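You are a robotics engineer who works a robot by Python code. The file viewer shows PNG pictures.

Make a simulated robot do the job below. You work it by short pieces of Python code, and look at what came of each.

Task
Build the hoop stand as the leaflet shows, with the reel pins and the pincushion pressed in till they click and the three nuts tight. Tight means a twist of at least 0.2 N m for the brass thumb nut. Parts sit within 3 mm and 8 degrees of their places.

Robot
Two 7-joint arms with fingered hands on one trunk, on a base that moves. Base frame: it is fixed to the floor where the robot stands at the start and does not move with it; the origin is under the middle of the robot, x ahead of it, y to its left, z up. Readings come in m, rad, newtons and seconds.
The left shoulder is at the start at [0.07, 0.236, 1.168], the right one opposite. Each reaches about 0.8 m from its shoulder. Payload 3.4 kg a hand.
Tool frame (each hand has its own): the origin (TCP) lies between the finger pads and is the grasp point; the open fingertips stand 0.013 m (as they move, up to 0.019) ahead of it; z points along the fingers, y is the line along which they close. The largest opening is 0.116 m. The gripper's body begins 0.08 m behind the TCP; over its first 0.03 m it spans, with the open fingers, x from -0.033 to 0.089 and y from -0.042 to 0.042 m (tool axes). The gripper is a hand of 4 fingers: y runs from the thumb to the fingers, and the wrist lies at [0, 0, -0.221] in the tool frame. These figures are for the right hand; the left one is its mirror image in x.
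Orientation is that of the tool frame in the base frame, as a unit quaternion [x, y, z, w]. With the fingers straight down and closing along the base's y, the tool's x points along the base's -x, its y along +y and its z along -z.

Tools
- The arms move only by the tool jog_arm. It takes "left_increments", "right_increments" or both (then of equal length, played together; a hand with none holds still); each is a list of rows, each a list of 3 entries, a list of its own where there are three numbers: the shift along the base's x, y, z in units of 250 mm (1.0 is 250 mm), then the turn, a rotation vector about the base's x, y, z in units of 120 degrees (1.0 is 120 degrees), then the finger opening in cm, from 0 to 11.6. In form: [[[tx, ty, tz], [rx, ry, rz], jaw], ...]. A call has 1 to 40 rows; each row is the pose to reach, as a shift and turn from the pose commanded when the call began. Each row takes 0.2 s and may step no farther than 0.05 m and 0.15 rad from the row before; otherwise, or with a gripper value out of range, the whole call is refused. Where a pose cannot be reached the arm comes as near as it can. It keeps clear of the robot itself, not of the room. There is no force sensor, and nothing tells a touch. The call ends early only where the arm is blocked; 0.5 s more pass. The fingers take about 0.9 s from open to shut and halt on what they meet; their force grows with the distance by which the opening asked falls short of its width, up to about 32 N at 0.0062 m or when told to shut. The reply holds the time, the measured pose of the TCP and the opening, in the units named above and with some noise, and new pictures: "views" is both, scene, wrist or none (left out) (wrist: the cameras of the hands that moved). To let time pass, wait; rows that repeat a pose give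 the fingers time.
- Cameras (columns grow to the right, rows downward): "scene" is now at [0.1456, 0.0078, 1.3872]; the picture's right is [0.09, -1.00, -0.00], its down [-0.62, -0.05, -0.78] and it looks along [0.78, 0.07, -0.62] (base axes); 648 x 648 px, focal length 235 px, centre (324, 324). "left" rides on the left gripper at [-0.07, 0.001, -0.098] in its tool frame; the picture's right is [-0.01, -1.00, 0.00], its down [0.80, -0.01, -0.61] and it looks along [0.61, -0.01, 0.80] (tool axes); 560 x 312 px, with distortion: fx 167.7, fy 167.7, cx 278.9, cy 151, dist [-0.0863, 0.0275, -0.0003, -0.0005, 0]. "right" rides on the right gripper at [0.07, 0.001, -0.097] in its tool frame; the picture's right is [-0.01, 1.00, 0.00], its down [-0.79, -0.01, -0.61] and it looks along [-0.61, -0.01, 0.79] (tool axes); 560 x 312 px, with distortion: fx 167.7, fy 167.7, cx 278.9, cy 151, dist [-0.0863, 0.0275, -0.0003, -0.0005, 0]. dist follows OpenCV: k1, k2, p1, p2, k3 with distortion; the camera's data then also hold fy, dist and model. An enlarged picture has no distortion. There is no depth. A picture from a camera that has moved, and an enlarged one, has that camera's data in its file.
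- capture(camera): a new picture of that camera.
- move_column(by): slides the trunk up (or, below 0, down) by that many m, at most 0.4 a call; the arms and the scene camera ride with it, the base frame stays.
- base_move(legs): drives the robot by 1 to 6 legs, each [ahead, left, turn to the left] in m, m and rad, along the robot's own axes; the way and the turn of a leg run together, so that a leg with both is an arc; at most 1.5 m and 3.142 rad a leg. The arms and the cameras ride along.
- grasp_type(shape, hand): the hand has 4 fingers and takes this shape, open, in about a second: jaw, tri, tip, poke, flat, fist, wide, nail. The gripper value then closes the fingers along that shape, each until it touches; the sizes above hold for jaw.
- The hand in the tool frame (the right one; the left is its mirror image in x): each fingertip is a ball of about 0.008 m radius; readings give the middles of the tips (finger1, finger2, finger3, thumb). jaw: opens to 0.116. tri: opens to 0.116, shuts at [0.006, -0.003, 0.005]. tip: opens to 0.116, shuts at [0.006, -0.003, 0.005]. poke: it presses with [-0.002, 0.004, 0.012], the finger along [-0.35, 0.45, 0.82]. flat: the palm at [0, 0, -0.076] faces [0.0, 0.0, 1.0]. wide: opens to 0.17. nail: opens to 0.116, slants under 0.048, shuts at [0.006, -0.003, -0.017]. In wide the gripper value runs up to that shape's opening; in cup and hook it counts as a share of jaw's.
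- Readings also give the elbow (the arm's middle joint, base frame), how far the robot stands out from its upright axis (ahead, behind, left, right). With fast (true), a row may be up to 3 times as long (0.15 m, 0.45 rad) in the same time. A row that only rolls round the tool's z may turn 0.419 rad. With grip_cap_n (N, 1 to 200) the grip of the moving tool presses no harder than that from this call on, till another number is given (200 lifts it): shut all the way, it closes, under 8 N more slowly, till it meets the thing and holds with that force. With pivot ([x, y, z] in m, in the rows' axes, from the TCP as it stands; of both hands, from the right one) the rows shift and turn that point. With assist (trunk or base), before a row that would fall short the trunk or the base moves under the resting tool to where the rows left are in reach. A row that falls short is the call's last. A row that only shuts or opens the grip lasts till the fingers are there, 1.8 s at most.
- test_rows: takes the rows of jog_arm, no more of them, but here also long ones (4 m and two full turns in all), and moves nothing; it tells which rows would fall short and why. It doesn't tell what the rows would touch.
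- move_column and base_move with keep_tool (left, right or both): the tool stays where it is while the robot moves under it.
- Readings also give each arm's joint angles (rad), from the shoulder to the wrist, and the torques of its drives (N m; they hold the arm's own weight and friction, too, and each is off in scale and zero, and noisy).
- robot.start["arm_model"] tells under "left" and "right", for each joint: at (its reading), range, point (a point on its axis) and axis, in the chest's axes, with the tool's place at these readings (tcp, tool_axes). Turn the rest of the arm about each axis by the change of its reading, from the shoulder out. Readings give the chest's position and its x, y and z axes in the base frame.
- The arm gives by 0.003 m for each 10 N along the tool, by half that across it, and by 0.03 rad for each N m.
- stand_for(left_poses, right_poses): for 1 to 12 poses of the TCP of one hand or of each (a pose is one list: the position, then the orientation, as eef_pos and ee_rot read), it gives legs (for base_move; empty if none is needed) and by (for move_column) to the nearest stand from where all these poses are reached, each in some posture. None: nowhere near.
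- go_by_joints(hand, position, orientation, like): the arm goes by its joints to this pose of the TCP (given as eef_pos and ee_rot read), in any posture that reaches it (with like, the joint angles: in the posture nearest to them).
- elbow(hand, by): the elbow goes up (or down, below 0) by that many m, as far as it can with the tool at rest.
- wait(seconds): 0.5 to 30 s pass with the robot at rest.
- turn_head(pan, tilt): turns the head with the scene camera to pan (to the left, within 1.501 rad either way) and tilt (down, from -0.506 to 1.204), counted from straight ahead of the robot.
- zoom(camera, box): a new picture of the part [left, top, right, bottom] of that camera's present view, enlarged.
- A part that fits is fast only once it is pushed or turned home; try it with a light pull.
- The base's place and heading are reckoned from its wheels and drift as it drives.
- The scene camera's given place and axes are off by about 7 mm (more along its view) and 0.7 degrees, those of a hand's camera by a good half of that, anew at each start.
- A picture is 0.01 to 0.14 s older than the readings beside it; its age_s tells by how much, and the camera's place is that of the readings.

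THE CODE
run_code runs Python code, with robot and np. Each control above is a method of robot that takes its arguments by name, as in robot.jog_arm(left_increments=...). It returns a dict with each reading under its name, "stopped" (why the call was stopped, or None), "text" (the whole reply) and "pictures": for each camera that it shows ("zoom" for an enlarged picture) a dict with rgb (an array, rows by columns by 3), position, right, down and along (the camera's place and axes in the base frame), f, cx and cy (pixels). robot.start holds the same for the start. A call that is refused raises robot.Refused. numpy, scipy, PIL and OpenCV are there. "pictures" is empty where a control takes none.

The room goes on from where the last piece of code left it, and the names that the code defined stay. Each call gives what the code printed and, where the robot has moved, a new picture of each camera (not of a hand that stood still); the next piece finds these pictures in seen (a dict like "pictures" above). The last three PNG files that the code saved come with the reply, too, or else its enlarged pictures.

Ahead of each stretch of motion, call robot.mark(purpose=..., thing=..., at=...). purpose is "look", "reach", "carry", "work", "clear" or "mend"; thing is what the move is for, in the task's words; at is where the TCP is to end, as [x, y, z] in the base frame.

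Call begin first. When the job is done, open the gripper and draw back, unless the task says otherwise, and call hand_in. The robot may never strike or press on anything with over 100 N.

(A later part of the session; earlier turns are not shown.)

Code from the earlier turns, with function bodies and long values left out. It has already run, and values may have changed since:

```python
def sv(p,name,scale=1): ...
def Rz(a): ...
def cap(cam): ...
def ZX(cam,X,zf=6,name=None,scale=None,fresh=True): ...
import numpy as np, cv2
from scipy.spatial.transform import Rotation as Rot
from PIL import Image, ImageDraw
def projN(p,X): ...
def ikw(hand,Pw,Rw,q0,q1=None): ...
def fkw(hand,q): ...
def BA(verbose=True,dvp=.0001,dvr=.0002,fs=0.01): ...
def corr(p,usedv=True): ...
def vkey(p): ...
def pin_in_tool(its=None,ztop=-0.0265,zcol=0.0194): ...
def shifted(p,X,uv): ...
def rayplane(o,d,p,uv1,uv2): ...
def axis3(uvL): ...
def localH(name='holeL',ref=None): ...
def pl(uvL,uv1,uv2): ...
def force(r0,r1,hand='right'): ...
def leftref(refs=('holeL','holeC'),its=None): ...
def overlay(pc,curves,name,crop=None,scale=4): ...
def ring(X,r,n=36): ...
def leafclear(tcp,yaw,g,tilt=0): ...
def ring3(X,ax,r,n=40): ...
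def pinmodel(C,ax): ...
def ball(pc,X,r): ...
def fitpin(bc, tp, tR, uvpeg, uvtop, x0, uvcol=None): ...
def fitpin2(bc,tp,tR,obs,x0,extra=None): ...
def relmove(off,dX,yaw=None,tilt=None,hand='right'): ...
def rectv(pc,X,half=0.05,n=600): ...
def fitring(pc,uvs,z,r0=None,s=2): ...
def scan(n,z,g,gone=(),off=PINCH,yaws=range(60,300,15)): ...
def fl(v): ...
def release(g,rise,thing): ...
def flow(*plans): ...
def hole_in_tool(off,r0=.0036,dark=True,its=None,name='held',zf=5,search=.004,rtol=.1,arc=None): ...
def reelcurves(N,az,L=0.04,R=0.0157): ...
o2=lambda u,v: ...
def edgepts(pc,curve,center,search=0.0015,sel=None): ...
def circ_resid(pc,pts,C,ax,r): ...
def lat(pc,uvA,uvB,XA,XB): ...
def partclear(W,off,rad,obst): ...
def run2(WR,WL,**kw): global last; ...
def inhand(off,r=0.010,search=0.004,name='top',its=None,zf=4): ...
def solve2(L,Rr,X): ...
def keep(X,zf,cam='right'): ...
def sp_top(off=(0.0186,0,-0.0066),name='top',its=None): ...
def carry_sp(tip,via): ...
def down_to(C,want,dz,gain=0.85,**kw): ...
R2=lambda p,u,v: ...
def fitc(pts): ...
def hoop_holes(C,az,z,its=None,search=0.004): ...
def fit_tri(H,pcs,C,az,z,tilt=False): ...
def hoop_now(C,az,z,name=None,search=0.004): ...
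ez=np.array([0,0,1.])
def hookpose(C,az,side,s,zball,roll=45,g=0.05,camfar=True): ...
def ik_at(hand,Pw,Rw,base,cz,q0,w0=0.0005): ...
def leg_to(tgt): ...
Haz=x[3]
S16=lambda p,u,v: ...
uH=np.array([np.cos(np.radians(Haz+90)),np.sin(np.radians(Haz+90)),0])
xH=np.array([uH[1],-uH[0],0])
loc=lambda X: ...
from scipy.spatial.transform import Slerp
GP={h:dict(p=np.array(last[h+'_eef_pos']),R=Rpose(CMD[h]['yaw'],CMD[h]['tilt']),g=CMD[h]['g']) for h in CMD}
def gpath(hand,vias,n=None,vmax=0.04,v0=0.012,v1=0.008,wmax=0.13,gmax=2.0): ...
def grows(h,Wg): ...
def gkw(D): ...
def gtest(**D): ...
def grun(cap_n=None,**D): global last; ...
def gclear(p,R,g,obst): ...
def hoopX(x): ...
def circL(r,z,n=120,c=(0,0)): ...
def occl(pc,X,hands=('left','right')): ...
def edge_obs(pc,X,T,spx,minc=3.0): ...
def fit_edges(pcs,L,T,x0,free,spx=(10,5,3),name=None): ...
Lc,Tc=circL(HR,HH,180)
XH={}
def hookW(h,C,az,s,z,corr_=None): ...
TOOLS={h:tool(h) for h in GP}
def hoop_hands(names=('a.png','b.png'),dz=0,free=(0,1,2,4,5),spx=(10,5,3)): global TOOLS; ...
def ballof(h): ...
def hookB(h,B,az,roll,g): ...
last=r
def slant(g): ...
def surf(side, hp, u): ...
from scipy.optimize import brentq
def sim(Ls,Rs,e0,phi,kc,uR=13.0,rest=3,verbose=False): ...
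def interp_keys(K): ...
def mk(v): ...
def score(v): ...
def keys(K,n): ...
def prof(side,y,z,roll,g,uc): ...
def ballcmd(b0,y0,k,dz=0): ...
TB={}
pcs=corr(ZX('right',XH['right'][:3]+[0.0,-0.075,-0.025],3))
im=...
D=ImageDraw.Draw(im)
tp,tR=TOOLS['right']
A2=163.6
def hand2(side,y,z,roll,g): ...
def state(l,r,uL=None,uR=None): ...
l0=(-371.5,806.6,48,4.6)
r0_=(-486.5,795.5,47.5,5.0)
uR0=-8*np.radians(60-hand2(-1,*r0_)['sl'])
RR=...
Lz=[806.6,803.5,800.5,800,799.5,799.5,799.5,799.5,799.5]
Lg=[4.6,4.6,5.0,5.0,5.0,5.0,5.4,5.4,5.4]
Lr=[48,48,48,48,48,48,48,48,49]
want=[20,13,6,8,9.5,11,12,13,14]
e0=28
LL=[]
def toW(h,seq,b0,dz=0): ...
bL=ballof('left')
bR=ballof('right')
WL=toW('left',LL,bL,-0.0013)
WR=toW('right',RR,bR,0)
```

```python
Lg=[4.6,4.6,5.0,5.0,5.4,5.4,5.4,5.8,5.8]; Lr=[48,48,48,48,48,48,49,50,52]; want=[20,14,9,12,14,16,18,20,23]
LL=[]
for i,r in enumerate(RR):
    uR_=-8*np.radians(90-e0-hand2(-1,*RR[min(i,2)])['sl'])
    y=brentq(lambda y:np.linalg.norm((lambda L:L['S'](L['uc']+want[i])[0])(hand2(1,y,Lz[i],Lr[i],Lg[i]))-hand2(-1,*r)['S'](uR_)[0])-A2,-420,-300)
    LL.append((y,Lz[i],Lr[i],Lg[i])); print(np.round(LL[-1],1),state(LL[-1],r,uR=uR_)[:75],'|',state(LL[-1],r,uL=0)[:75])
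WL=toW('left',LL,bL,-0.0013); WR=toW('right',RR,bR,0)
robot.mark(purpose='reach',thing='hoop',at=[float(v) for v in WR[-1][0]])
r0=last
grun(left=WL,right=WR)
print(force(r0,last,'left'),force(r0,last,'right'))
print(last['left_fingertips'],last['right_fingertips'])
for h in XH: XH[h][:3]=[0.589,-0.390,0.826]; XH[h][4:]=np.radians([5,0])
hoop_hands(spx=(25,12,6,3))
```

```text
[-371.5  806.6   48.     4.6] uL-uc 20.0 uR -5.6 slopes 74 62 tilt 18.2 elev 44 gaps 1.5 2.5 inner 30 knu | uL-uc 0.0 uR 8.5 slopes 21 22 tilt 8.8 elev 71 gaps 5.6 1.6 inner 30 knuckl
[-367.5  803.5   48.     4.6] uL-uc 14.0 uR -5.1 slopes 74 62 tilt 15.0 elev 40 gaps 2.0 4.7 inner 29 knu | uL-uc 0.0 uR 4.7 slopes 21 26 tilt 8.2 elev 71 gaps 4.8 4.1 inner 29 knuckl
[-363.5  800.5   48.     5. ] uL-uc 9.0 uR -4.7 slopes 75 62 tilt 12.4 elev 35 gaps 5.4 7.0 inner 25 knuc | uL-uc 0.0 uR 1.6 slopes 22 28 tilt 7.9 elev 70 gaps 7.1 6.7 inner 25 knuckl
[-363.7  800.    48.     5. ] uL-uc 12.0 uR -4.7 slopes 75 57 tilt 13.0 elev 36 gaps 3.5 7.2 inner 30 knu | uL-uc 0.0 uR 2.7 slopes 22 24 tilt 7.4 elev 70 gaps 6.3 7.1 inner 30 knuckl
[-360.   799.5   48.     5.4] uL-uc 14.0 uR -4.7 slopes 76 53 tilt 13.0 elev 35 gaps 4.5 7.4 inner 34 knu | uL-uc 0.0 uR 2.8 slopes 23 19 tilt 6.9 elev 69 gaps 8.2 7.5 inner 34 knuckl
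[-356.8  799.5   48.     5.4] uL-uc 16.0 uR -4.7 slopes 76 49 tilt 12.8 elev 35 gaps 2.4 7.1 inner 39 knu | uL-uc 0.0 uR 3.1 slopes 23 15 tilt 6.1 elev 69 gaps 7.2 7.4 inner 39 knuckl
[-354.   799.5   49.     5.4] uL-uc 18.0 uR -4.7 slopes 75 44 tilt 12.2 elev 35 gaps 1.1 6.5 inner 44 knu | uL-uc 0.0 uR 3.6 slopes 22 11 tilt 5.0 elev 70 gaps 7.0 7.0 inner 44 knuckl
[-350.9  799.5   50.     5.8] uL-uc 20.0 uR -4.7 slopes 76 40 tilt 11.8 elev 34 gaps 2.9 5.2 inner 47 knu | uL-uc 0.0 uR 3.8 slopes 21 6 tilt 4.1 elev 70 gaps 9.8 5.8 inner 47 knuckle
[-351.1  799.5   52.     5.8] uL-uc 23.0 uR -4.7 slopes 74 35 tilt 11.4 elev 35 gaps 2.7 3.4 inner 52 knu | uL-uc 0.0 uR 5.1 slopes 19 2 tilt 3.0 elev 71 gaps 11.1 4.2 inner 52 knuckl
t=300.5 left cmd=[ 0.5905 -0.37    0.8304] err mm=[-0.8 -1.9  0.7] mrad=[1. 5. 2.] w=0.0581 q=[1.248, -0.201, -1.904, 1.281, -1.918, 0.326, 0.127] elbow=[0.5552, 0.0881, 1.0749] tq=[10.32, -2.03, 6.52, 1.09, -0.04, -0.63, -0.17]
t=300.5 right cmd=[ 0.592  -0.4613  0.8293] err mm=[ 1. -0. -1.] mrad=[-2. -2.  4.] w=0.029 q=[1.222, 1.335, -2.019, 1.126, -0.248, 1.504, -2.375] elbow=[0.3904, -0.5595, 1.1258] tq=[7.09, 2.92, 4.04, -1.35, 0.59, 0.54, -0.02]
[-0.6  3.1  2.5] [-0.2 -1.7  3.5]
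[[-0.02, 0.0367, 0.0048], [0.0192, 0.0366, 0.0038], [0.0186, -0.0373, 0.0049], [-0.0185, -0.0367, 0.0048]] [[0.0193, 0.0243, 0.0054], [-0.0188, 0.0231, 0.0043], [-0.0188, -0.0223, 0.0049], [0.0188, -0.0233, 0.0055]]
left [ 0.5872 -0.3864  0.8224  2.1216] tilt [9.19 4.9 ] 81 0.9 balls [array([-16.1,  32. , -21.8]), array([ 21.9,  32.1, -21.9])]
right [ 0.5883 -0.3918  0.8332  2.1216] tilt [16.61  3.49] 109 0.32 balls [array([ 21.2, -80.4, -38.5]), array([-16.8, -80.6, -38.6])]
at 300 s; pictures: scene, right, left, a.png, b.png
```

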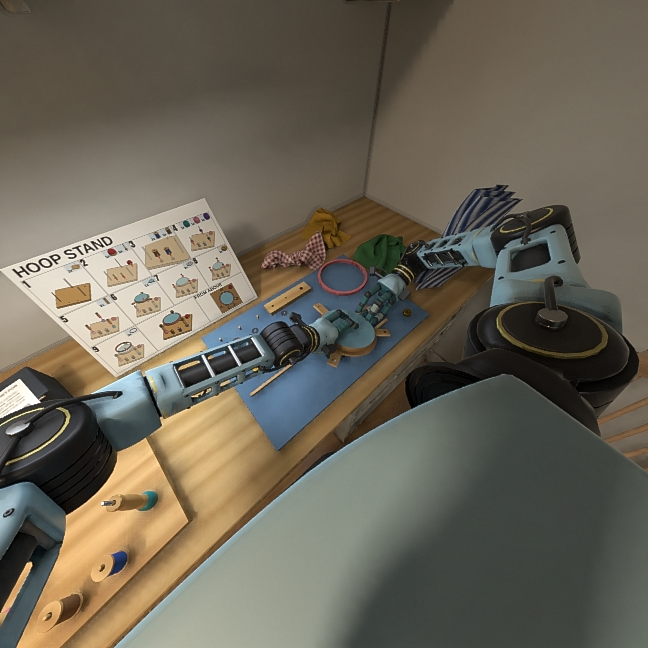

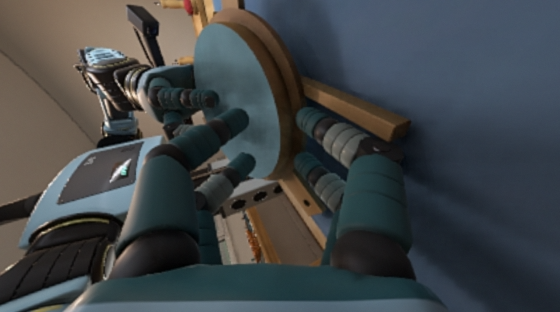

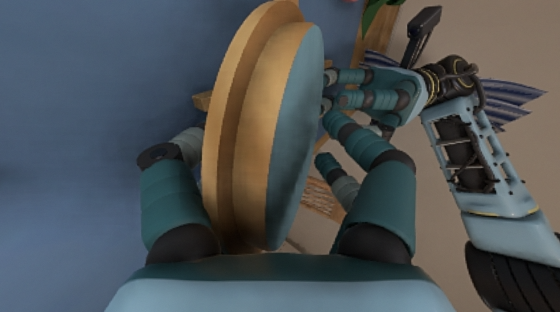

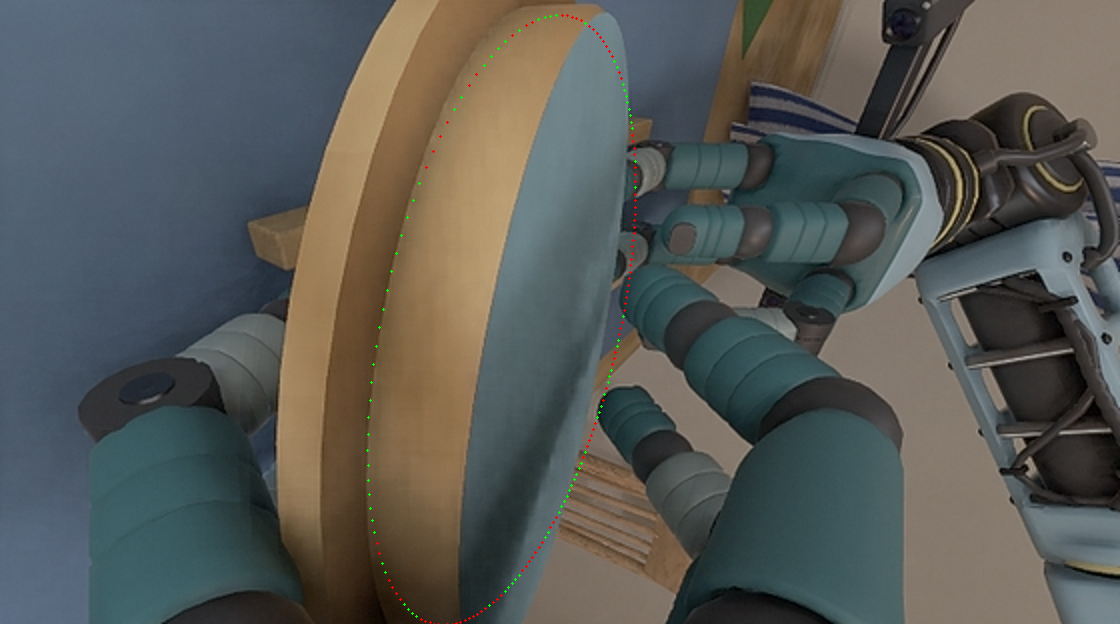

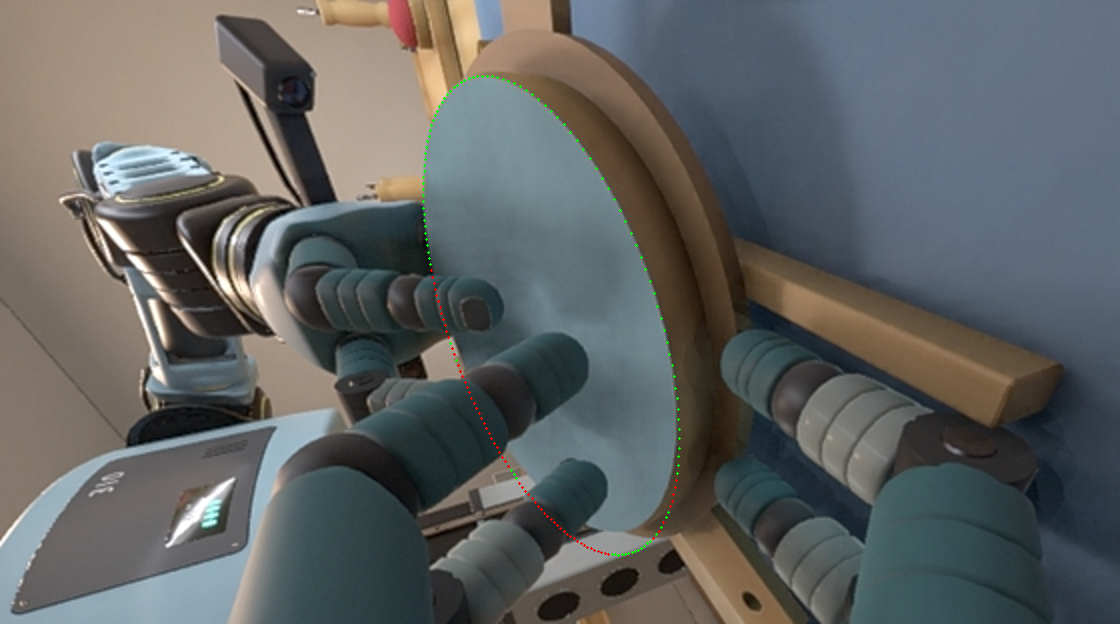

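```python
for h in XH: XH[h][:3]=[0.588,-0.390,0.829]; XH[h][4:]=np.radians([16,3])
hoop_hands(spx=(12,8,5,3))
for h in GP:
    tp,tR=TOOLS[h]; x=XH['right']; Rm=Rot.from_rotvec([x[4],x[5],0]).as_matrix()@Rz(np.radians(x[3]))
    print(h,[((tp+tR@np.array(f)-x[:3])@Rm*1000).round(1) for f in last[h+'_fingertips']],[(tp+tR@np.array(f)).round(4) for f in last[h+'_fingertips']])
zs=ZX('scene',XH['right'][:3],5,'c.png')
```

```text
left [ 0.5878 -0.3821  0.8295  2.1216] tilt [17.86  2.44] 141 0.04 balls [array([-16.9,  27.7, -28.9]), array([ 21.1,  27.8, -29. ])]
right [ 0.5884 -0.3918  0.8331  2.1216] tilt [16.63  3.34] 109 0.25 balls [array([ 21.2, -80.4, -38.4]), array([-16.8, -80.6, -38.5])]
left [array([ 23.8,  27.5, -42.5]), array([-15.4,  28.1, -43.7]), array([-17.5,   0.2,  24.7]), array([19.6,  0.8, 25.7])] [array([ 0.6088, -0.3523,  0.7992]), array([ 0.5696, -0.3531,  0.8001]), array([ 0.5723, -0.3995,  0.8576]), array([ 0.6094, -0.3976,  0.857 ])]
right [array([ 22.3, -80.3,  -5. ]), array([-15.9, -80.8,  -5.2]), array([-17.8, -49.4,  27.7]), array([ 19.7, -47.9,  29.8])] [array([ 0.6126, -0.4664,  0.8041]), array([ 0.5745, -0.4684,  0.8056]), array([ 0.5736, -0.4479,  0.8461]), array([ 0.6111, -0.4454,  0.8468])]
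at 300 s; pictures: a.png, b.png, c.png
```

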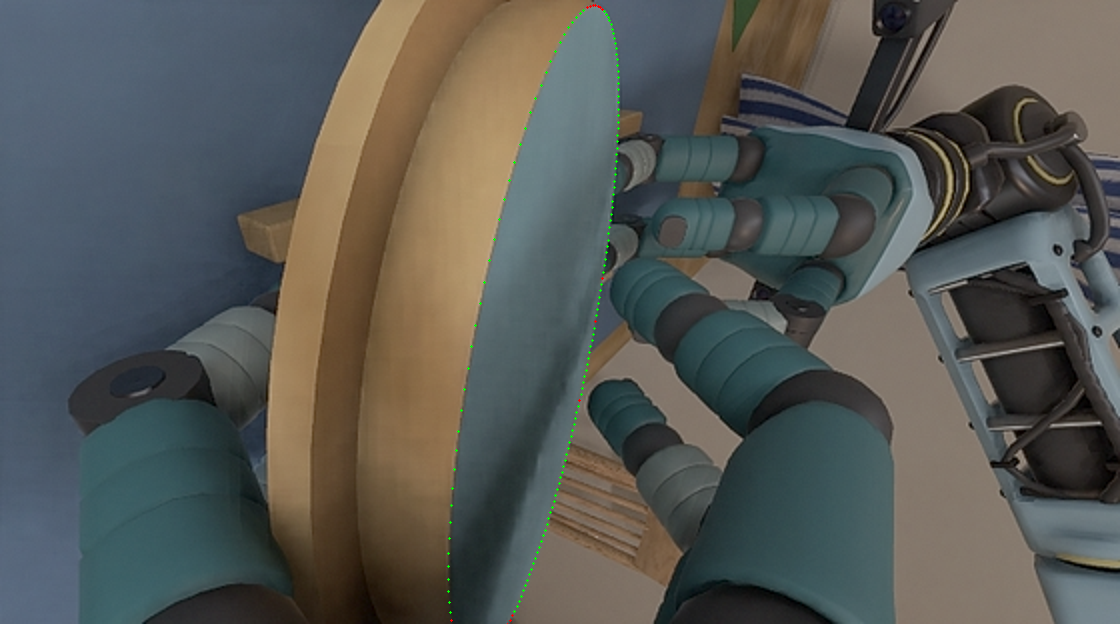

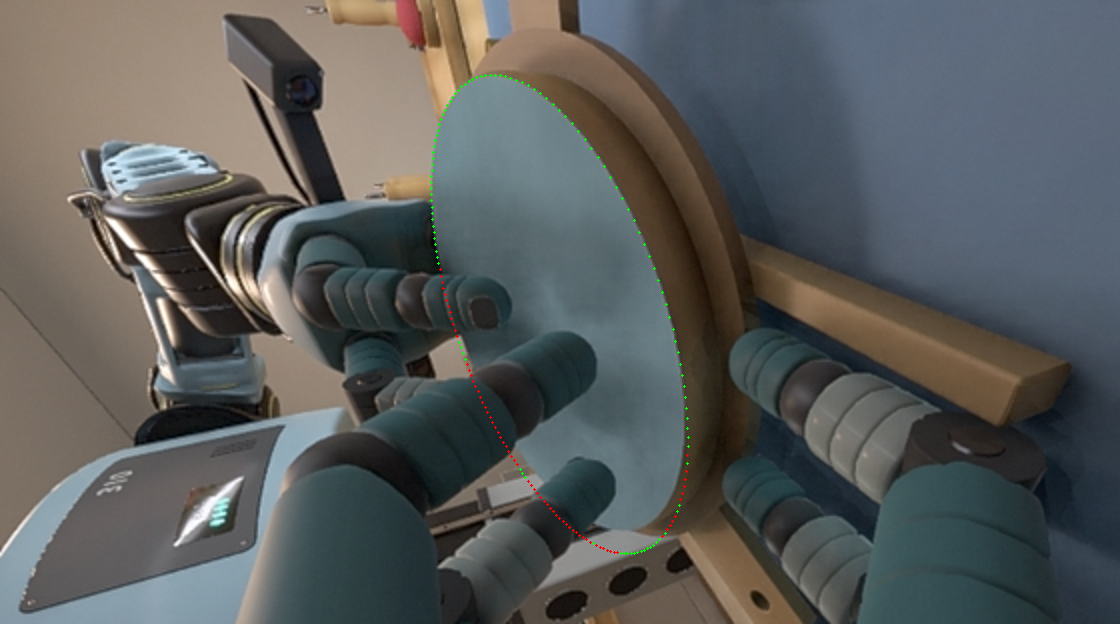

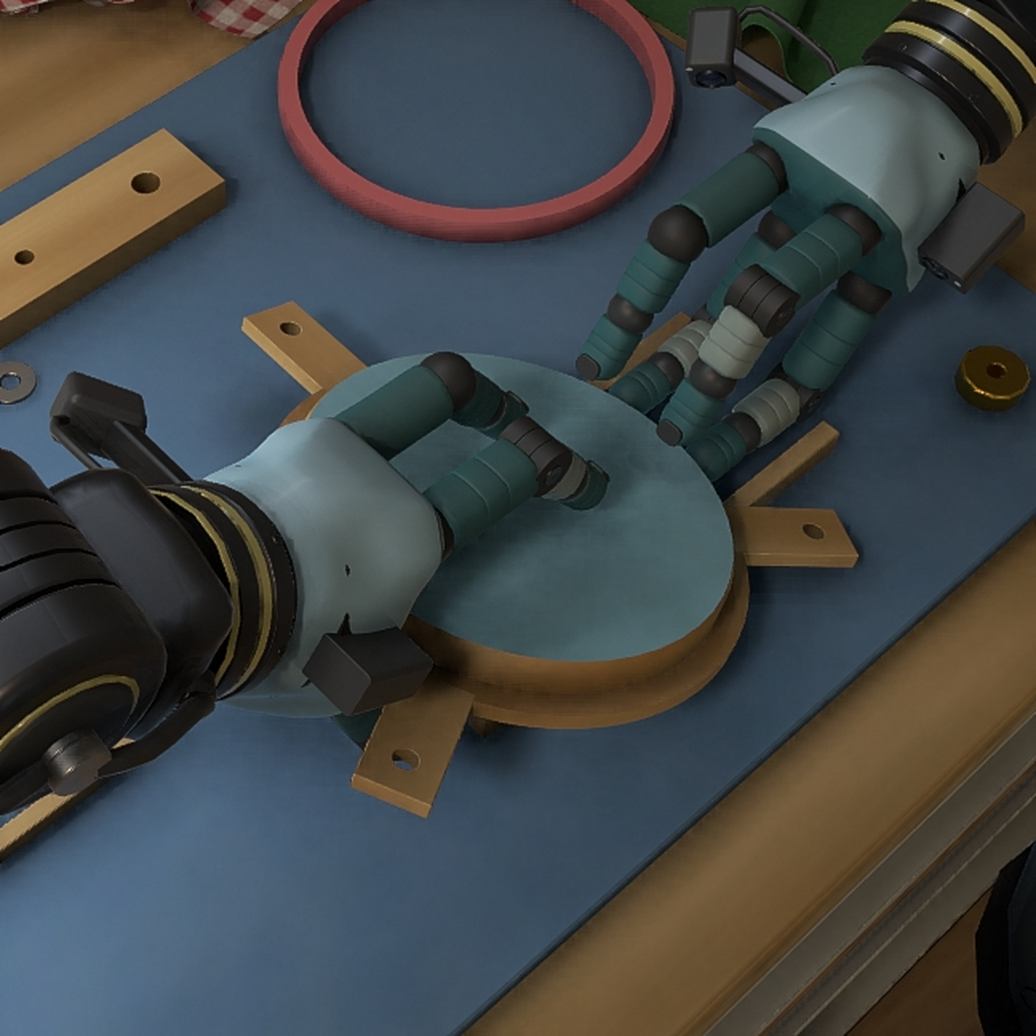

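```python
def flatpose(Ctr,az,tau,s,nrm):
    """left hand whose axis lies in the hoop's plane; Ctr hoop centre (arm top), az hoop azimuth, tau tilt (left high)"""
    u=np.array([-np.sin(np.radians(az)),np.cos(np.radians(az)),0]); t=np.radians(tau)
    d=u*np.cos(t)+ez*np.sin(t); n=-u*np.sin(t)+ez*np.cos(t)
    return np.array(Ctr)+d*s+n*nrm, np.c_[np.cross(-n,-d),-n,-d]
O=np.array([0.589,-0.3835,0.8308])
p,R=flatpose(O,Haz,17.9,0.02,0.008); print(p,R,GP['left'])
RCn=np.array([0.5946,0.2482])
poses=[flatpose(O,Haz,17.9,0.02,0.008),flatpose(O+[0,0,0.05],Haz,8,0.02,0.008),flatpose([0.59,-0.35,0.97],Haz,0,0.02,0.008)]
poses+=[flatpose([0.59,y,1.0],2+4*(y+0.3)/0.55,0,0.02,0.008) for y in np.arange(-0.25,0.25,0.1)]
poses+=[flatpose([*RCn,z],6.1,0,0.02,0.008) for z in (1.0,0.95,0.904)]
q=np.array(last['left_joint angles']); b=last['robot x, y, heading']
prev=(GP['left']['p'],GP['left']['R'])
for p,R in poses:
    for t in np.linspace(0,1,5)[1:]:
        Rt=Slerp([0,1],Rot.from_matrix([prev[1],R]))(t).as_matrix(); q,e,m,pts=ik_at('left',prev[0]+(p-prev[0])*t,Rt,b,1.168,q)
    prev=(p,R); print(p.round(3),q.round(2),round(e,4),round(m,2),'elbow',pts[3].round(3),'wrist',pts[5].round(3))
gtest(left=[(p,R,3.0) for p,R in poses])
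```

```text
[ 0.5884 -0.3669  0.8446] [[-0.9993 -0.0114  0.0352]
 [-0.037   0.3071 -0.9509]
 [ 0.     -0.9516 -0.3074]] {'p': array([ 0.5905, -0.37  ,  0.8304]), 'R': array([[-0.9993, -0.0228,  0.0292],
       [-0.037 ,  0.6152, -0.7875],
       [ 0.    , -0.788 , -0.6157]]), 'g': 5.8}
[ 0.588 -0.367  0.845] [ 0.77 -0.04 -1.51  1.28 -1.6   0.24 -0.8 ] 0.0 0.36 elbow [0.498 0.13  0.975] wrist [ 0.581 -0.156  0.913]
[ 0.588 -0.365  0.892] [ 0.7  -0.   -1.41  1.36 -1.25  0.23 -1.22] 0.0 0.4 elbow [0.486 0.142 0.962] wrist [ 0.58  -0.146  0.922]
[ 0.589 -0.33   0.978] [ 0.79  0.16 -1.4   1.64 -1.17  0.16 -1.16] 0.0 0.56 elbow [0.506 0.187 0.979] wrist [ 0.581 -0.109  0.978]
[ 0.589 -0.23   1.008] [ 0.79  0.52 -1.33  1.98 -1.15  0.2  -1.09] 0.0 0.53 elbow [0.492 0.283 0.998] wrist [ 0.58  -0.009  1.008]
[ 0.589 -0.13   1.008] [ 0.51  0.81 -1.02  2.16 -0.94  0.42 -1.33] 0.0 0.36 elbow [0.422 0.353 0.997] wrist [0.577 0.091 1.008]
[ 0.589 -0.03   1.008] [ 0.18  1.07 -0.63  2.21 -0.62  0.65 -1.59] 0.0 0.31 elbow [0.356 0.403 1.029] wrist [0.574 0.191 1.008]
[0.588 0.07  1.008] [-0.3   1.27 -0.12  2.13 -0.34  0.93 -1.81] 0.0 0.38 elbow [0.31  0.431 1.079] wrist [0.571 0.291 1.008]
[0.588 0.17  1.008] [-0.5   0.99  0.33  1.93 -0.55  1.35 -1.6 ] 0.0 0.58 elbow [0.264 0.406 1.03 ] wrist [0.568 0.39  1.008]
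[0.592 0.268 1.008] [-0.55  1.15  0.4   1.61 -0.38  1.59 -1.73] 0.0 0.42 elbow [0.277 0.425 1.067] wrist [0.569 0.488 1.008]
[0.592 0.268 0.958] [-0.47  1.28  0.08  1.5  -0.25  1.56 -1.99] 0.0 0.45 elbow [0.298 0.434 1.087] wrist [0.569 0.488 0.958]
[0.592 0.268 0.912] [-0.19  1.26 -0.31  1.36 -0.24  1.58 -2.11] 0.0 0.42 elbow [0.317 0.43  1.074] wrist [0.569 0.488 0.912]
every row is in reach
left fingertips at the last pose, as now bent (base frame): [[0.61, 0.265, 0.875], [0.573, 0.261, 0.875], [0.573, 0.261, 0.949], [0.611, 0.265, 0.949]]
at 300 s; pictures: scene
```

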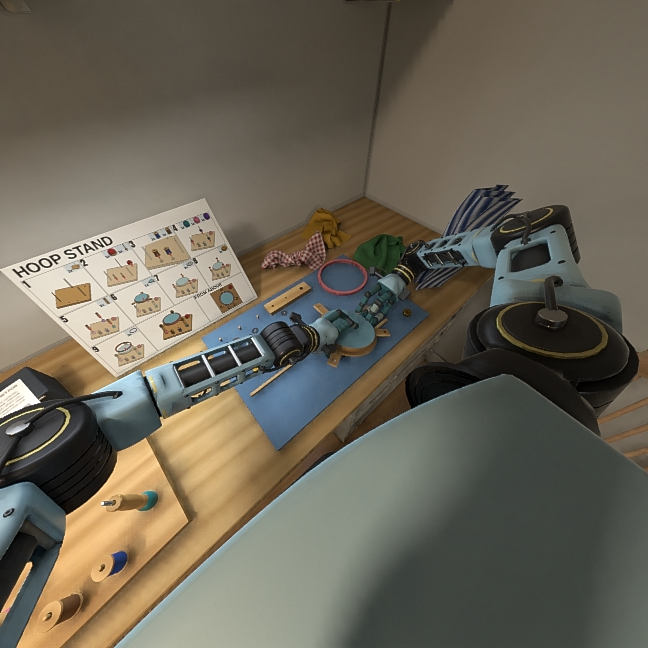

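```python
tau=np.radians(17.9); dH=uH*np.cos(tau)+ez*np.sin(tau); nH=-uH*np.sin(tau)+ez*np.cos(tau)
EL=O+dH*0.0818-nH*0.007
Wp=[]
for roll,g,ze in [(56,5.3,-63.5),(60,4.8,-63),(64,4.2,-62.5),(68,3.6,-62),(72,3.0,-62)]:
    _,R=hookpose(O,Haz+90,'left',0,0,roll,g/100); be=np.radians(72.1-roll); yk=44+(g*10-30)*.3
    ylink=yk+(ze+41)/37*(yk-26)-6/np.cos(np.arctan((yk-26)/37)); yball=(g*5+8)-(8-(5-ze)*np.sin(be))/np.cos(be)
    ye=min(ylink,yball); p=EL-R@np.array([0,ye,ze])/1000; p+=xH*((GP['left']['p']-p)@xH)
    Wp.append((p,R,g)); inner=p+R@np.array([0,-(g/200+.008),.005]); outer=p+R@np.array([0,(g/200+.008),.005]); kn=p+R@np.array([0,yk,-41])/1000
    print(roll,round(ylink,1),round(yball,1),p.round(4),'inner gap',round((inner-O)@nH*1000-21.5,1),'outer',((outer-O)@dH*1000).round(1),((outer-O)@nH*1000).round(1),'knuckle z',kn[2].round(3))
q=np.array(last['left_joint angles'])
for w in Wp:
    q,e=ikw('left',w[0],w[1],q); pts=fkw('left',q)[2]; print(q.round(2),pts[3].round(3),pts[4].round(3),pts[5].round(3))
prev=Wp[-1]
poses2=[flatpose(O+[0,0,0.05],Haz,15,0.02,0.008),flatpose([0.59,-0.36,1.0],Haz,6,0.02,0.008)]+[flatpose([0.59,y,1.03],2+4*(y+0.3)/0.55,0,0.02,0.008) for y in np.arange(-0.25,0.25,0.1)]+[flatpose([*RCn,z],6.1,0,0.02,0.008) for z in (1.0,0.95,0.904)]
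for p,R in poses2:
    for t in np.linspace(0,1,7)[1:]:
        Rt=Slerp([0,1],Rot.from_matrix([prev[1],R]))(t).as_matrix(); q,e=ikw('left',prev[0]+(p-prev[0])*t,Rt,q)
    pts=fkw('left',q)[2]; prev=(p,R); print(p.round(3),q.round(2),round(e,4),'elbow',pts[3].round(3),'wrist',pts[5].round(3))
gtest(left=Wp)
```

```text
56 28.5 45.9 [ 0.5906 -0.372   0.8374] inner gap 13.1 outer 17.6 -31.7 knuckle z 0.818
60 28.4 38.4 [ 0.5906 -0.3722  0.8424] inner gap 16.3 outer 16.1 -24.8 knuckle z 0.82
64 28.1 30.5 [ 0.5906 -0.3719  0.8471] inner gap 18.5 outer 15.1 -17.4 knuckle z 0.822
68 27.8 22.8 [ 0.5905 -0.3695  0.8472] inner gap 15.4 outer 15.2 -15.0 knuckle z 0.82
72 27.1 15.1 [ 0.5904 -0.3671  0.8445] inner gap 9.5 outer 14.8 -15.0 knuckle z 0.815
[ 1.23 -0.17 -1.9   1.29 -1.93  0.26  0.11] [0.554 0.095 1.069] [0.582 0.006 1.03 ] [ 0.584 -0.189  0.961]
[ 1.18 -0.14 -1.88  1.3  -1.99  0.2   0.11] [0.552 0.104 1.059] [0.581 0.015 1.019] [ 0.583 -0.181  0.953]
[ 1.15 -0.11 -1.86  1.31 -2.02  0.13  0.09] [0.55  0.111 1.05 ] [0.578 0.023 1.009] [ 0.583 -0.173  0.944]
[ 1.12 -0.09 -1.87  1.31 -2.04  0.04  0.07] [0.547 0.117 1.042] [0.576 0.03  0.999] [ 0.583 -0.164  0.93 ]
[ 1.1  -0.08 -1.9   1.29 -2.05 -0.07  0.07] [0.545 0.12  1.036] [0.574 0.035 0.99 ] [ 0.583 -0.157  0.913]
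[ 0.588 -0.366  0.894] [ 1.06 -0.   -1.75  1.43 -2.09  0.04  0.03] 0.0 elbow [0.545 0.14  1.031] wrist [ 0.58  -0.153  0.951]
[ 0.589 -0.341  1.01 ] [ 1.05  0.15 -1.51  1.72 -2.14  0.15  0.06] 0.0 elbow [0.548 0.182 1.033] wrist [ 0.581 -0.121  1.033]
[ 0.589 -0.23   1.038] [ 1.21  0.56 -1.65  2.05 -2.09 -0.1   0.12] 0.0 elbow [0.538 0.291 1.078] wrist [ 0.58  -0.009  1.038]
[ 0.589 -0.13   1.038] [ 1.51  0.89 -1.97  2.22 -2.26 -0.35  0.35] 0.0 elbow [0.499 0.366 1.145] wrist [0.577 0.091 1.038]
[ 0.589 -0.03   1.038] [ 1.82  1.21 -2.33  2.27 -2.64 -0.6   0.69] 0.0 elbow [0.426 0.418 1.178] wrist [0.574 0.191 1.038]
[0.588 0.07  1.038] [ 2.02  1.41 -2.57  2.12 -2.86 -0.91  0.86] 0.0237 elbow [0.373 0.436 1.173] wrist [0.585 0.279 1.02 ]
[0.588 0.17  1.038] [ 1.95  1.43 -2.57  1.78 -2.86 -1.31  0.88] 0.0583 elbow [0.368 0.437 1.166] wrist [0.609 0.378 0.989]
[0.592 0.268 1.008] [ 1.82  1.4  -2.57  1.38 -2.86 -1.67  0.86] 0.0467 elbow [0.374 0.436 1.16 ] wrist [0.601 0.494 0.966]
[0.592 0.268 0.958] [ 1.7   1.38 -2.57  1.37 -2.86 -1.64  0.74] 0.0245 elbow [0.379 0.434 1.154] wrist [0.583 0.491 0.934]
[0.592 0.268 0.912] [ 1.61  1.35 -2.57  1.35 -2.86 -1.6   0.65] 0.0015 elbow [0.386 0.432 1.147] wrist [0.57  0.488 0.91 ]
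every row is in reach
left fingertips at the last pose, as now bent (base frame): [[0.608, -0.36, 0.808], [0.57, -0.361, 0.808], [0.571, -0.385, 0.878], [0.609, -0.383, 0.878]]
at 300 s; pictures: scene
```

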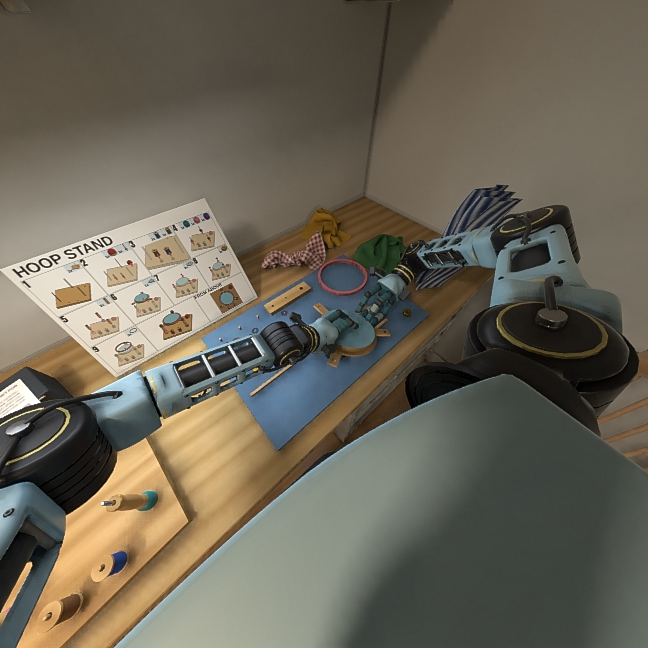

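```python
robot.mark(purpose='reach',thing='hoop',at=[float(v) for v in Wp[-1][0]])
r0=last
pe=Wp[-1][0]+nH*0.002
grun(left=Wp[:-1]+[(pe,Wp[-1][1],2.9),(pe,Wp[-1][1],0.0)],cap_n=12)
print(force(r0,last,'left'),force(r0,last,'right'))
print(last['left_fingertips'],last['right_fingertips'])
for c in ['left','right']: sv(cap(c),c+'.png',2)
zs=ZX('scene',O,5,'c.png')
```

```text
t=302.9 left cmd=[ 0.5904 -0.3677  0.8464] err mm=[-0.5 -1.1  0.1] mrad=[-2.  4. -2.] w=0.0146 q=[1.077, -0.072, -1.871, 1.306, -2.084, -0.042, 0.077] elbow=[0.5445, 0.1253, 1.0304] tq=[10.2, -3.08, 6.12, 1.99, -0.1, -0.82, -0.21]
[-1.8  0.2  0.7] [-0.2 -0.2 -0.2]
[[-0.0187, 0.0051, 0.0002], [0.0192, 0.0074, 0.0007], [0.0185, -0.0075, 0.0005], [-0.0197, -0.0106, 0.0016]] [[0.0193, 0.0243, 0.0054], [-0.0188, 0.0231, 0.0043], [-0.0195, -0.0236, 0.0049], [0.0188, -0.0233, 0.0055]]
at 303 s; pictures: scene, left, left.png, right.png, c.png
```

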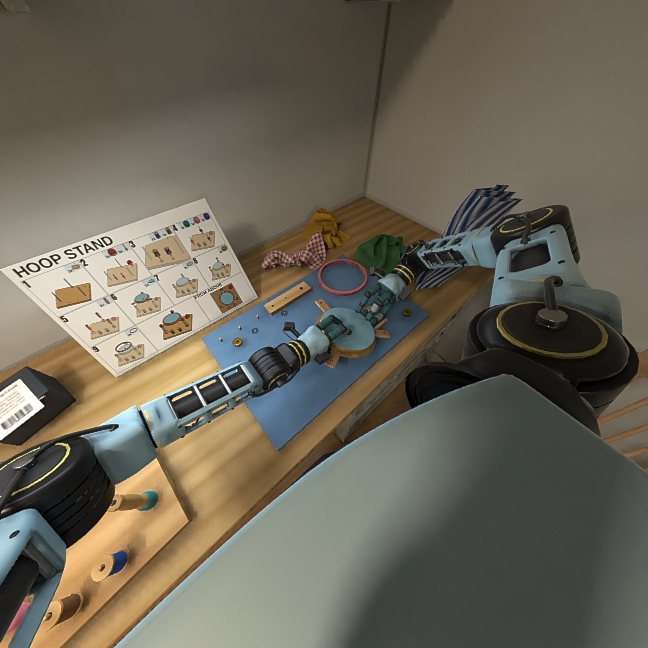

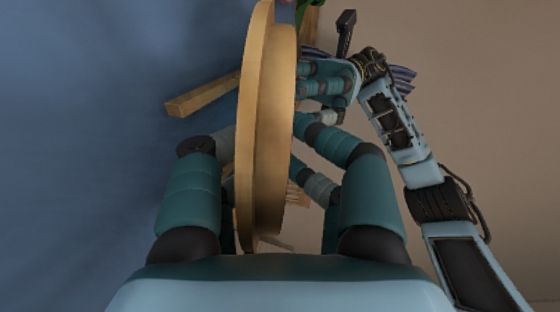

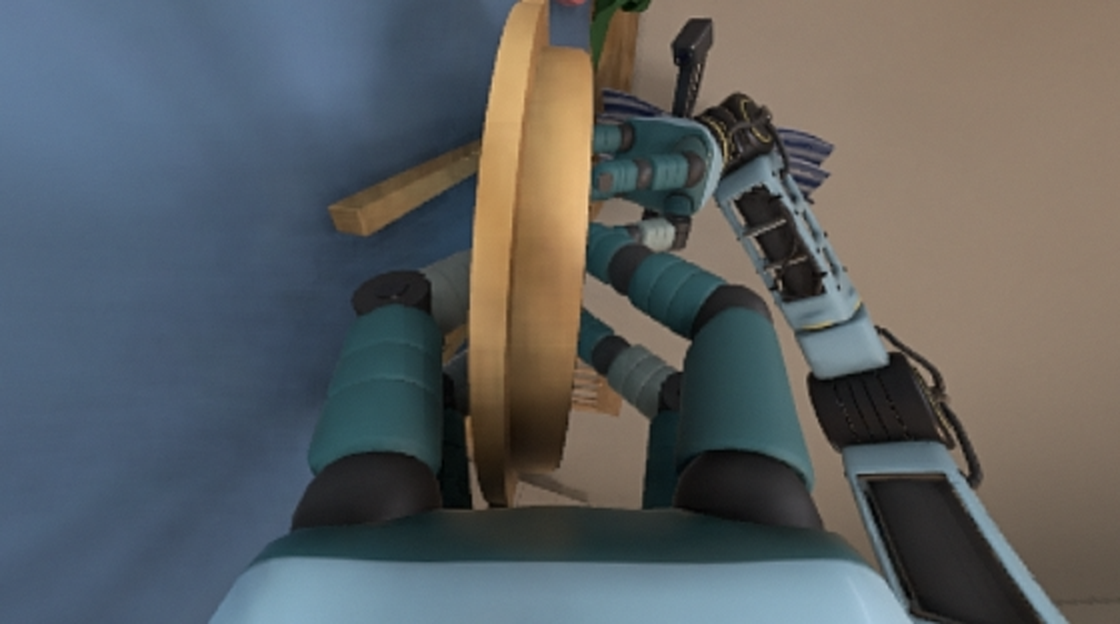

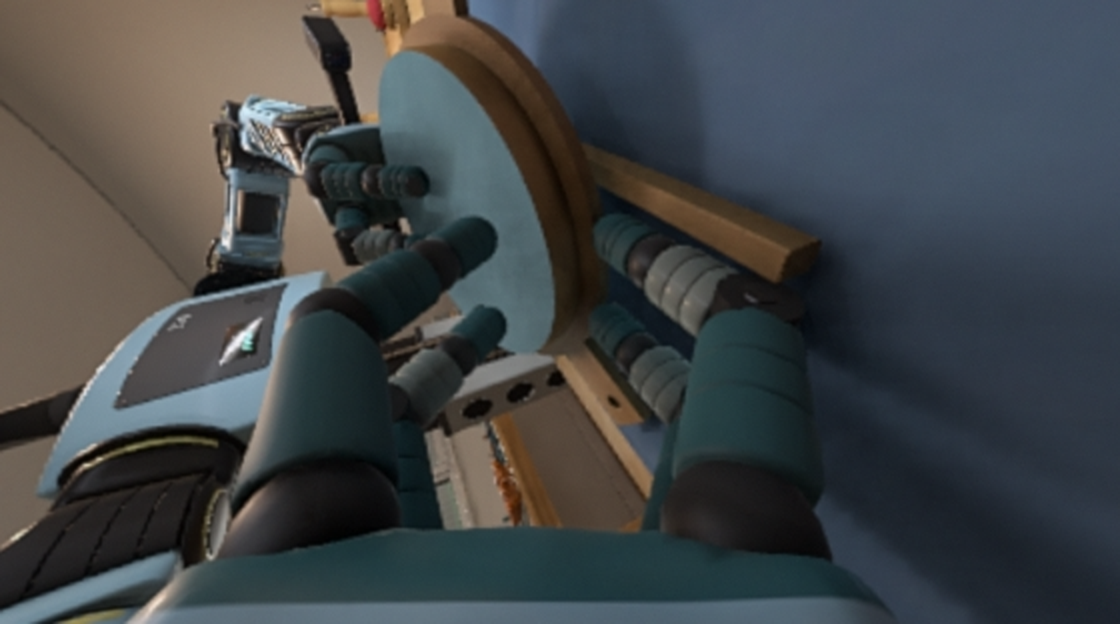

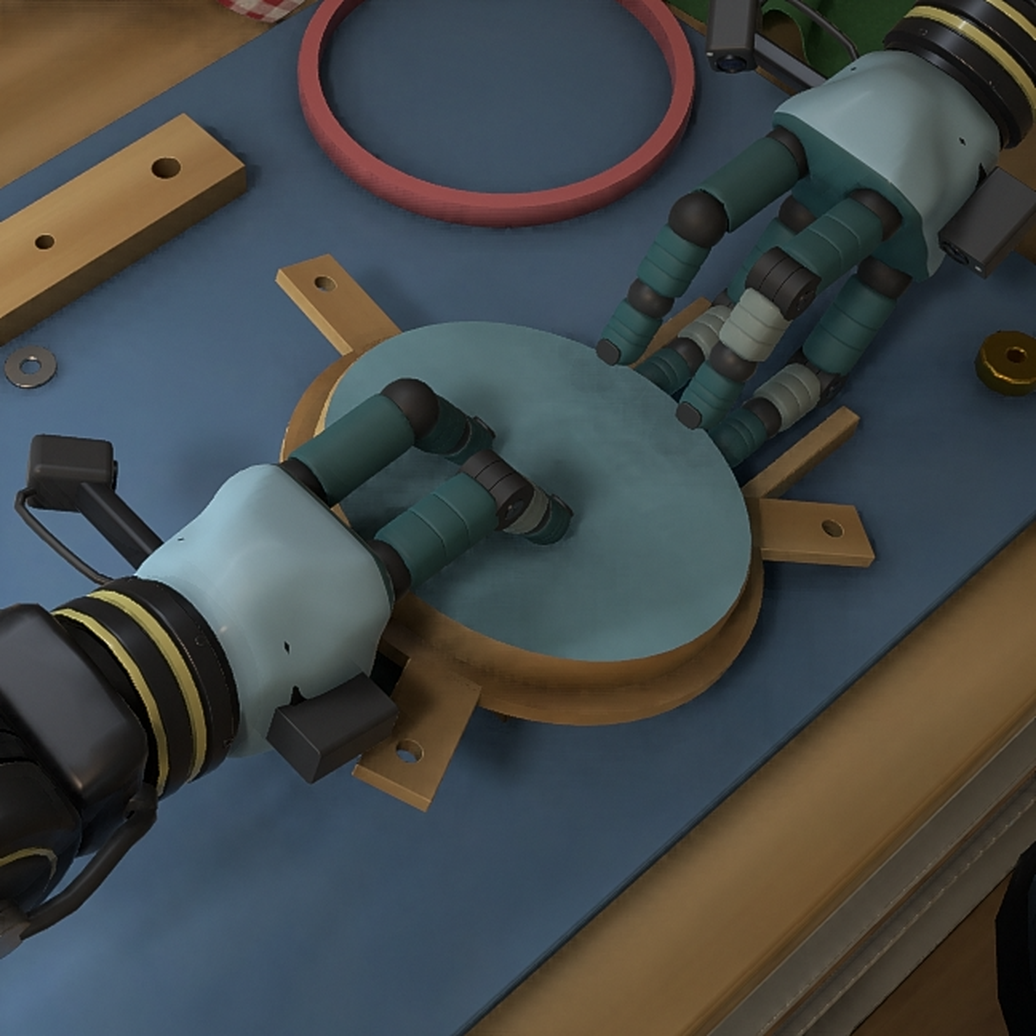

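```python
pL=GP['left']['p']; _,R10=flatpose(O,Haz,10,0,0)
WL=gpath('left',[dict(p=pL+[0,0.003,0.015],blend=0.01),dict(p=pL+[0,0.006,0.045],R=R10)],n=6,v0=0.004,v1=0.006,vmax=0.012)
bR=ballof('right'); pr,Rr,_=hookB('right',bR-uH*0.03+ez*0.035,Haz+90,50,5.0)
WR=gpath('right',[dict(d=-uH*0.010+ez*0.006,blend=0.01),dict(p=pr,R=Rr)],n=len(WL),v0=0.008,vmax=0.014)
WR=[(p,R,3.1 if i==0 else min(5.0,3.1+0.5*i)) for i,(p,R,g) in enumerate(WR)]
print(len(WL),len(WR),[ (p+R@[0,0,-0.221]).round(3) for p,R,g in WR])
robot.mark(purpose='carry',thing='hoop',at=[float(v) for v in WL[-1][0]])
grun(left=WL,right=WR,cap_n=24)
print(last['left_fingertips'])
x0=np.r_[WL[-1][0]+[0,-0.018,-0.016],Haz,np.radians(14),0]
pc=corr(ZX('right',x0[:3],1.5)); xx,n,r_=fit_edges([pc],Lc,Tc,x0,(0,1,2,4,5),spx=(30,20,10,5,3),name='b.png'); print(xx[:4],np.degrees(xx[4:]),n,r_)
sv(cap('left'),'left.png',2); zs=ZX('scene',x0[:3],5,'c.png')
```

```text
6 6 [array([ 0.6  , -0.665,  0.93 ]), array([ 0.6  , -0.669,  0.94 ]), array([ 0.6  , -0.664,  0.961]), array([ 0.599, -0.659,  0.98 ]), array([ 0.599, -0.653,  0.998]), array([ 0.599, -0.649,  1.012])]
t=305.5 left cmd=[ 0.5904 -0.3617  0.8914] err mm=[-1.  -2.4 -0.6] mrad=[ 0.  4. -2.] w=0.014 q=[1.051, 0.007, -1.789, 1.41, -2.1, -0.099, 0.03] elbow=[0.543, 0.1462, 1.0269] tq=[9.8, -2.95, 6.19, 2.95, -0.04, -0.84, -0.09]
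t=305.5 right cmd=[ 0.5927 -0.4797  0.8695] err mm=[-0.6  1.2 -0.4] mrad=[-3.  1.  0.] w=0.0482 q=[1.426, 1.564, -1.916, 1.419, -0.63, 1.403, -2.07] elbow=[0.3321, -0.5737, 1.1517] tq=[5.02, 1.66, 5.79, -0.11, 0.56, 0.2, 0.0]
[[-0.019, 0.0038, -0.0003], [0.0197, 0.006, 0.0005], [0.019, -0.0058, 0.0009], [-0.0186, -0.0096, 0.0014]]
[ 0.6006 -0.3641  0.8751  2.1216] [ 12.2631 -11.7871] 62 0.4647797234410157
at 306 s; pictures: scene, right, left, b.png, left.png, c.png
```

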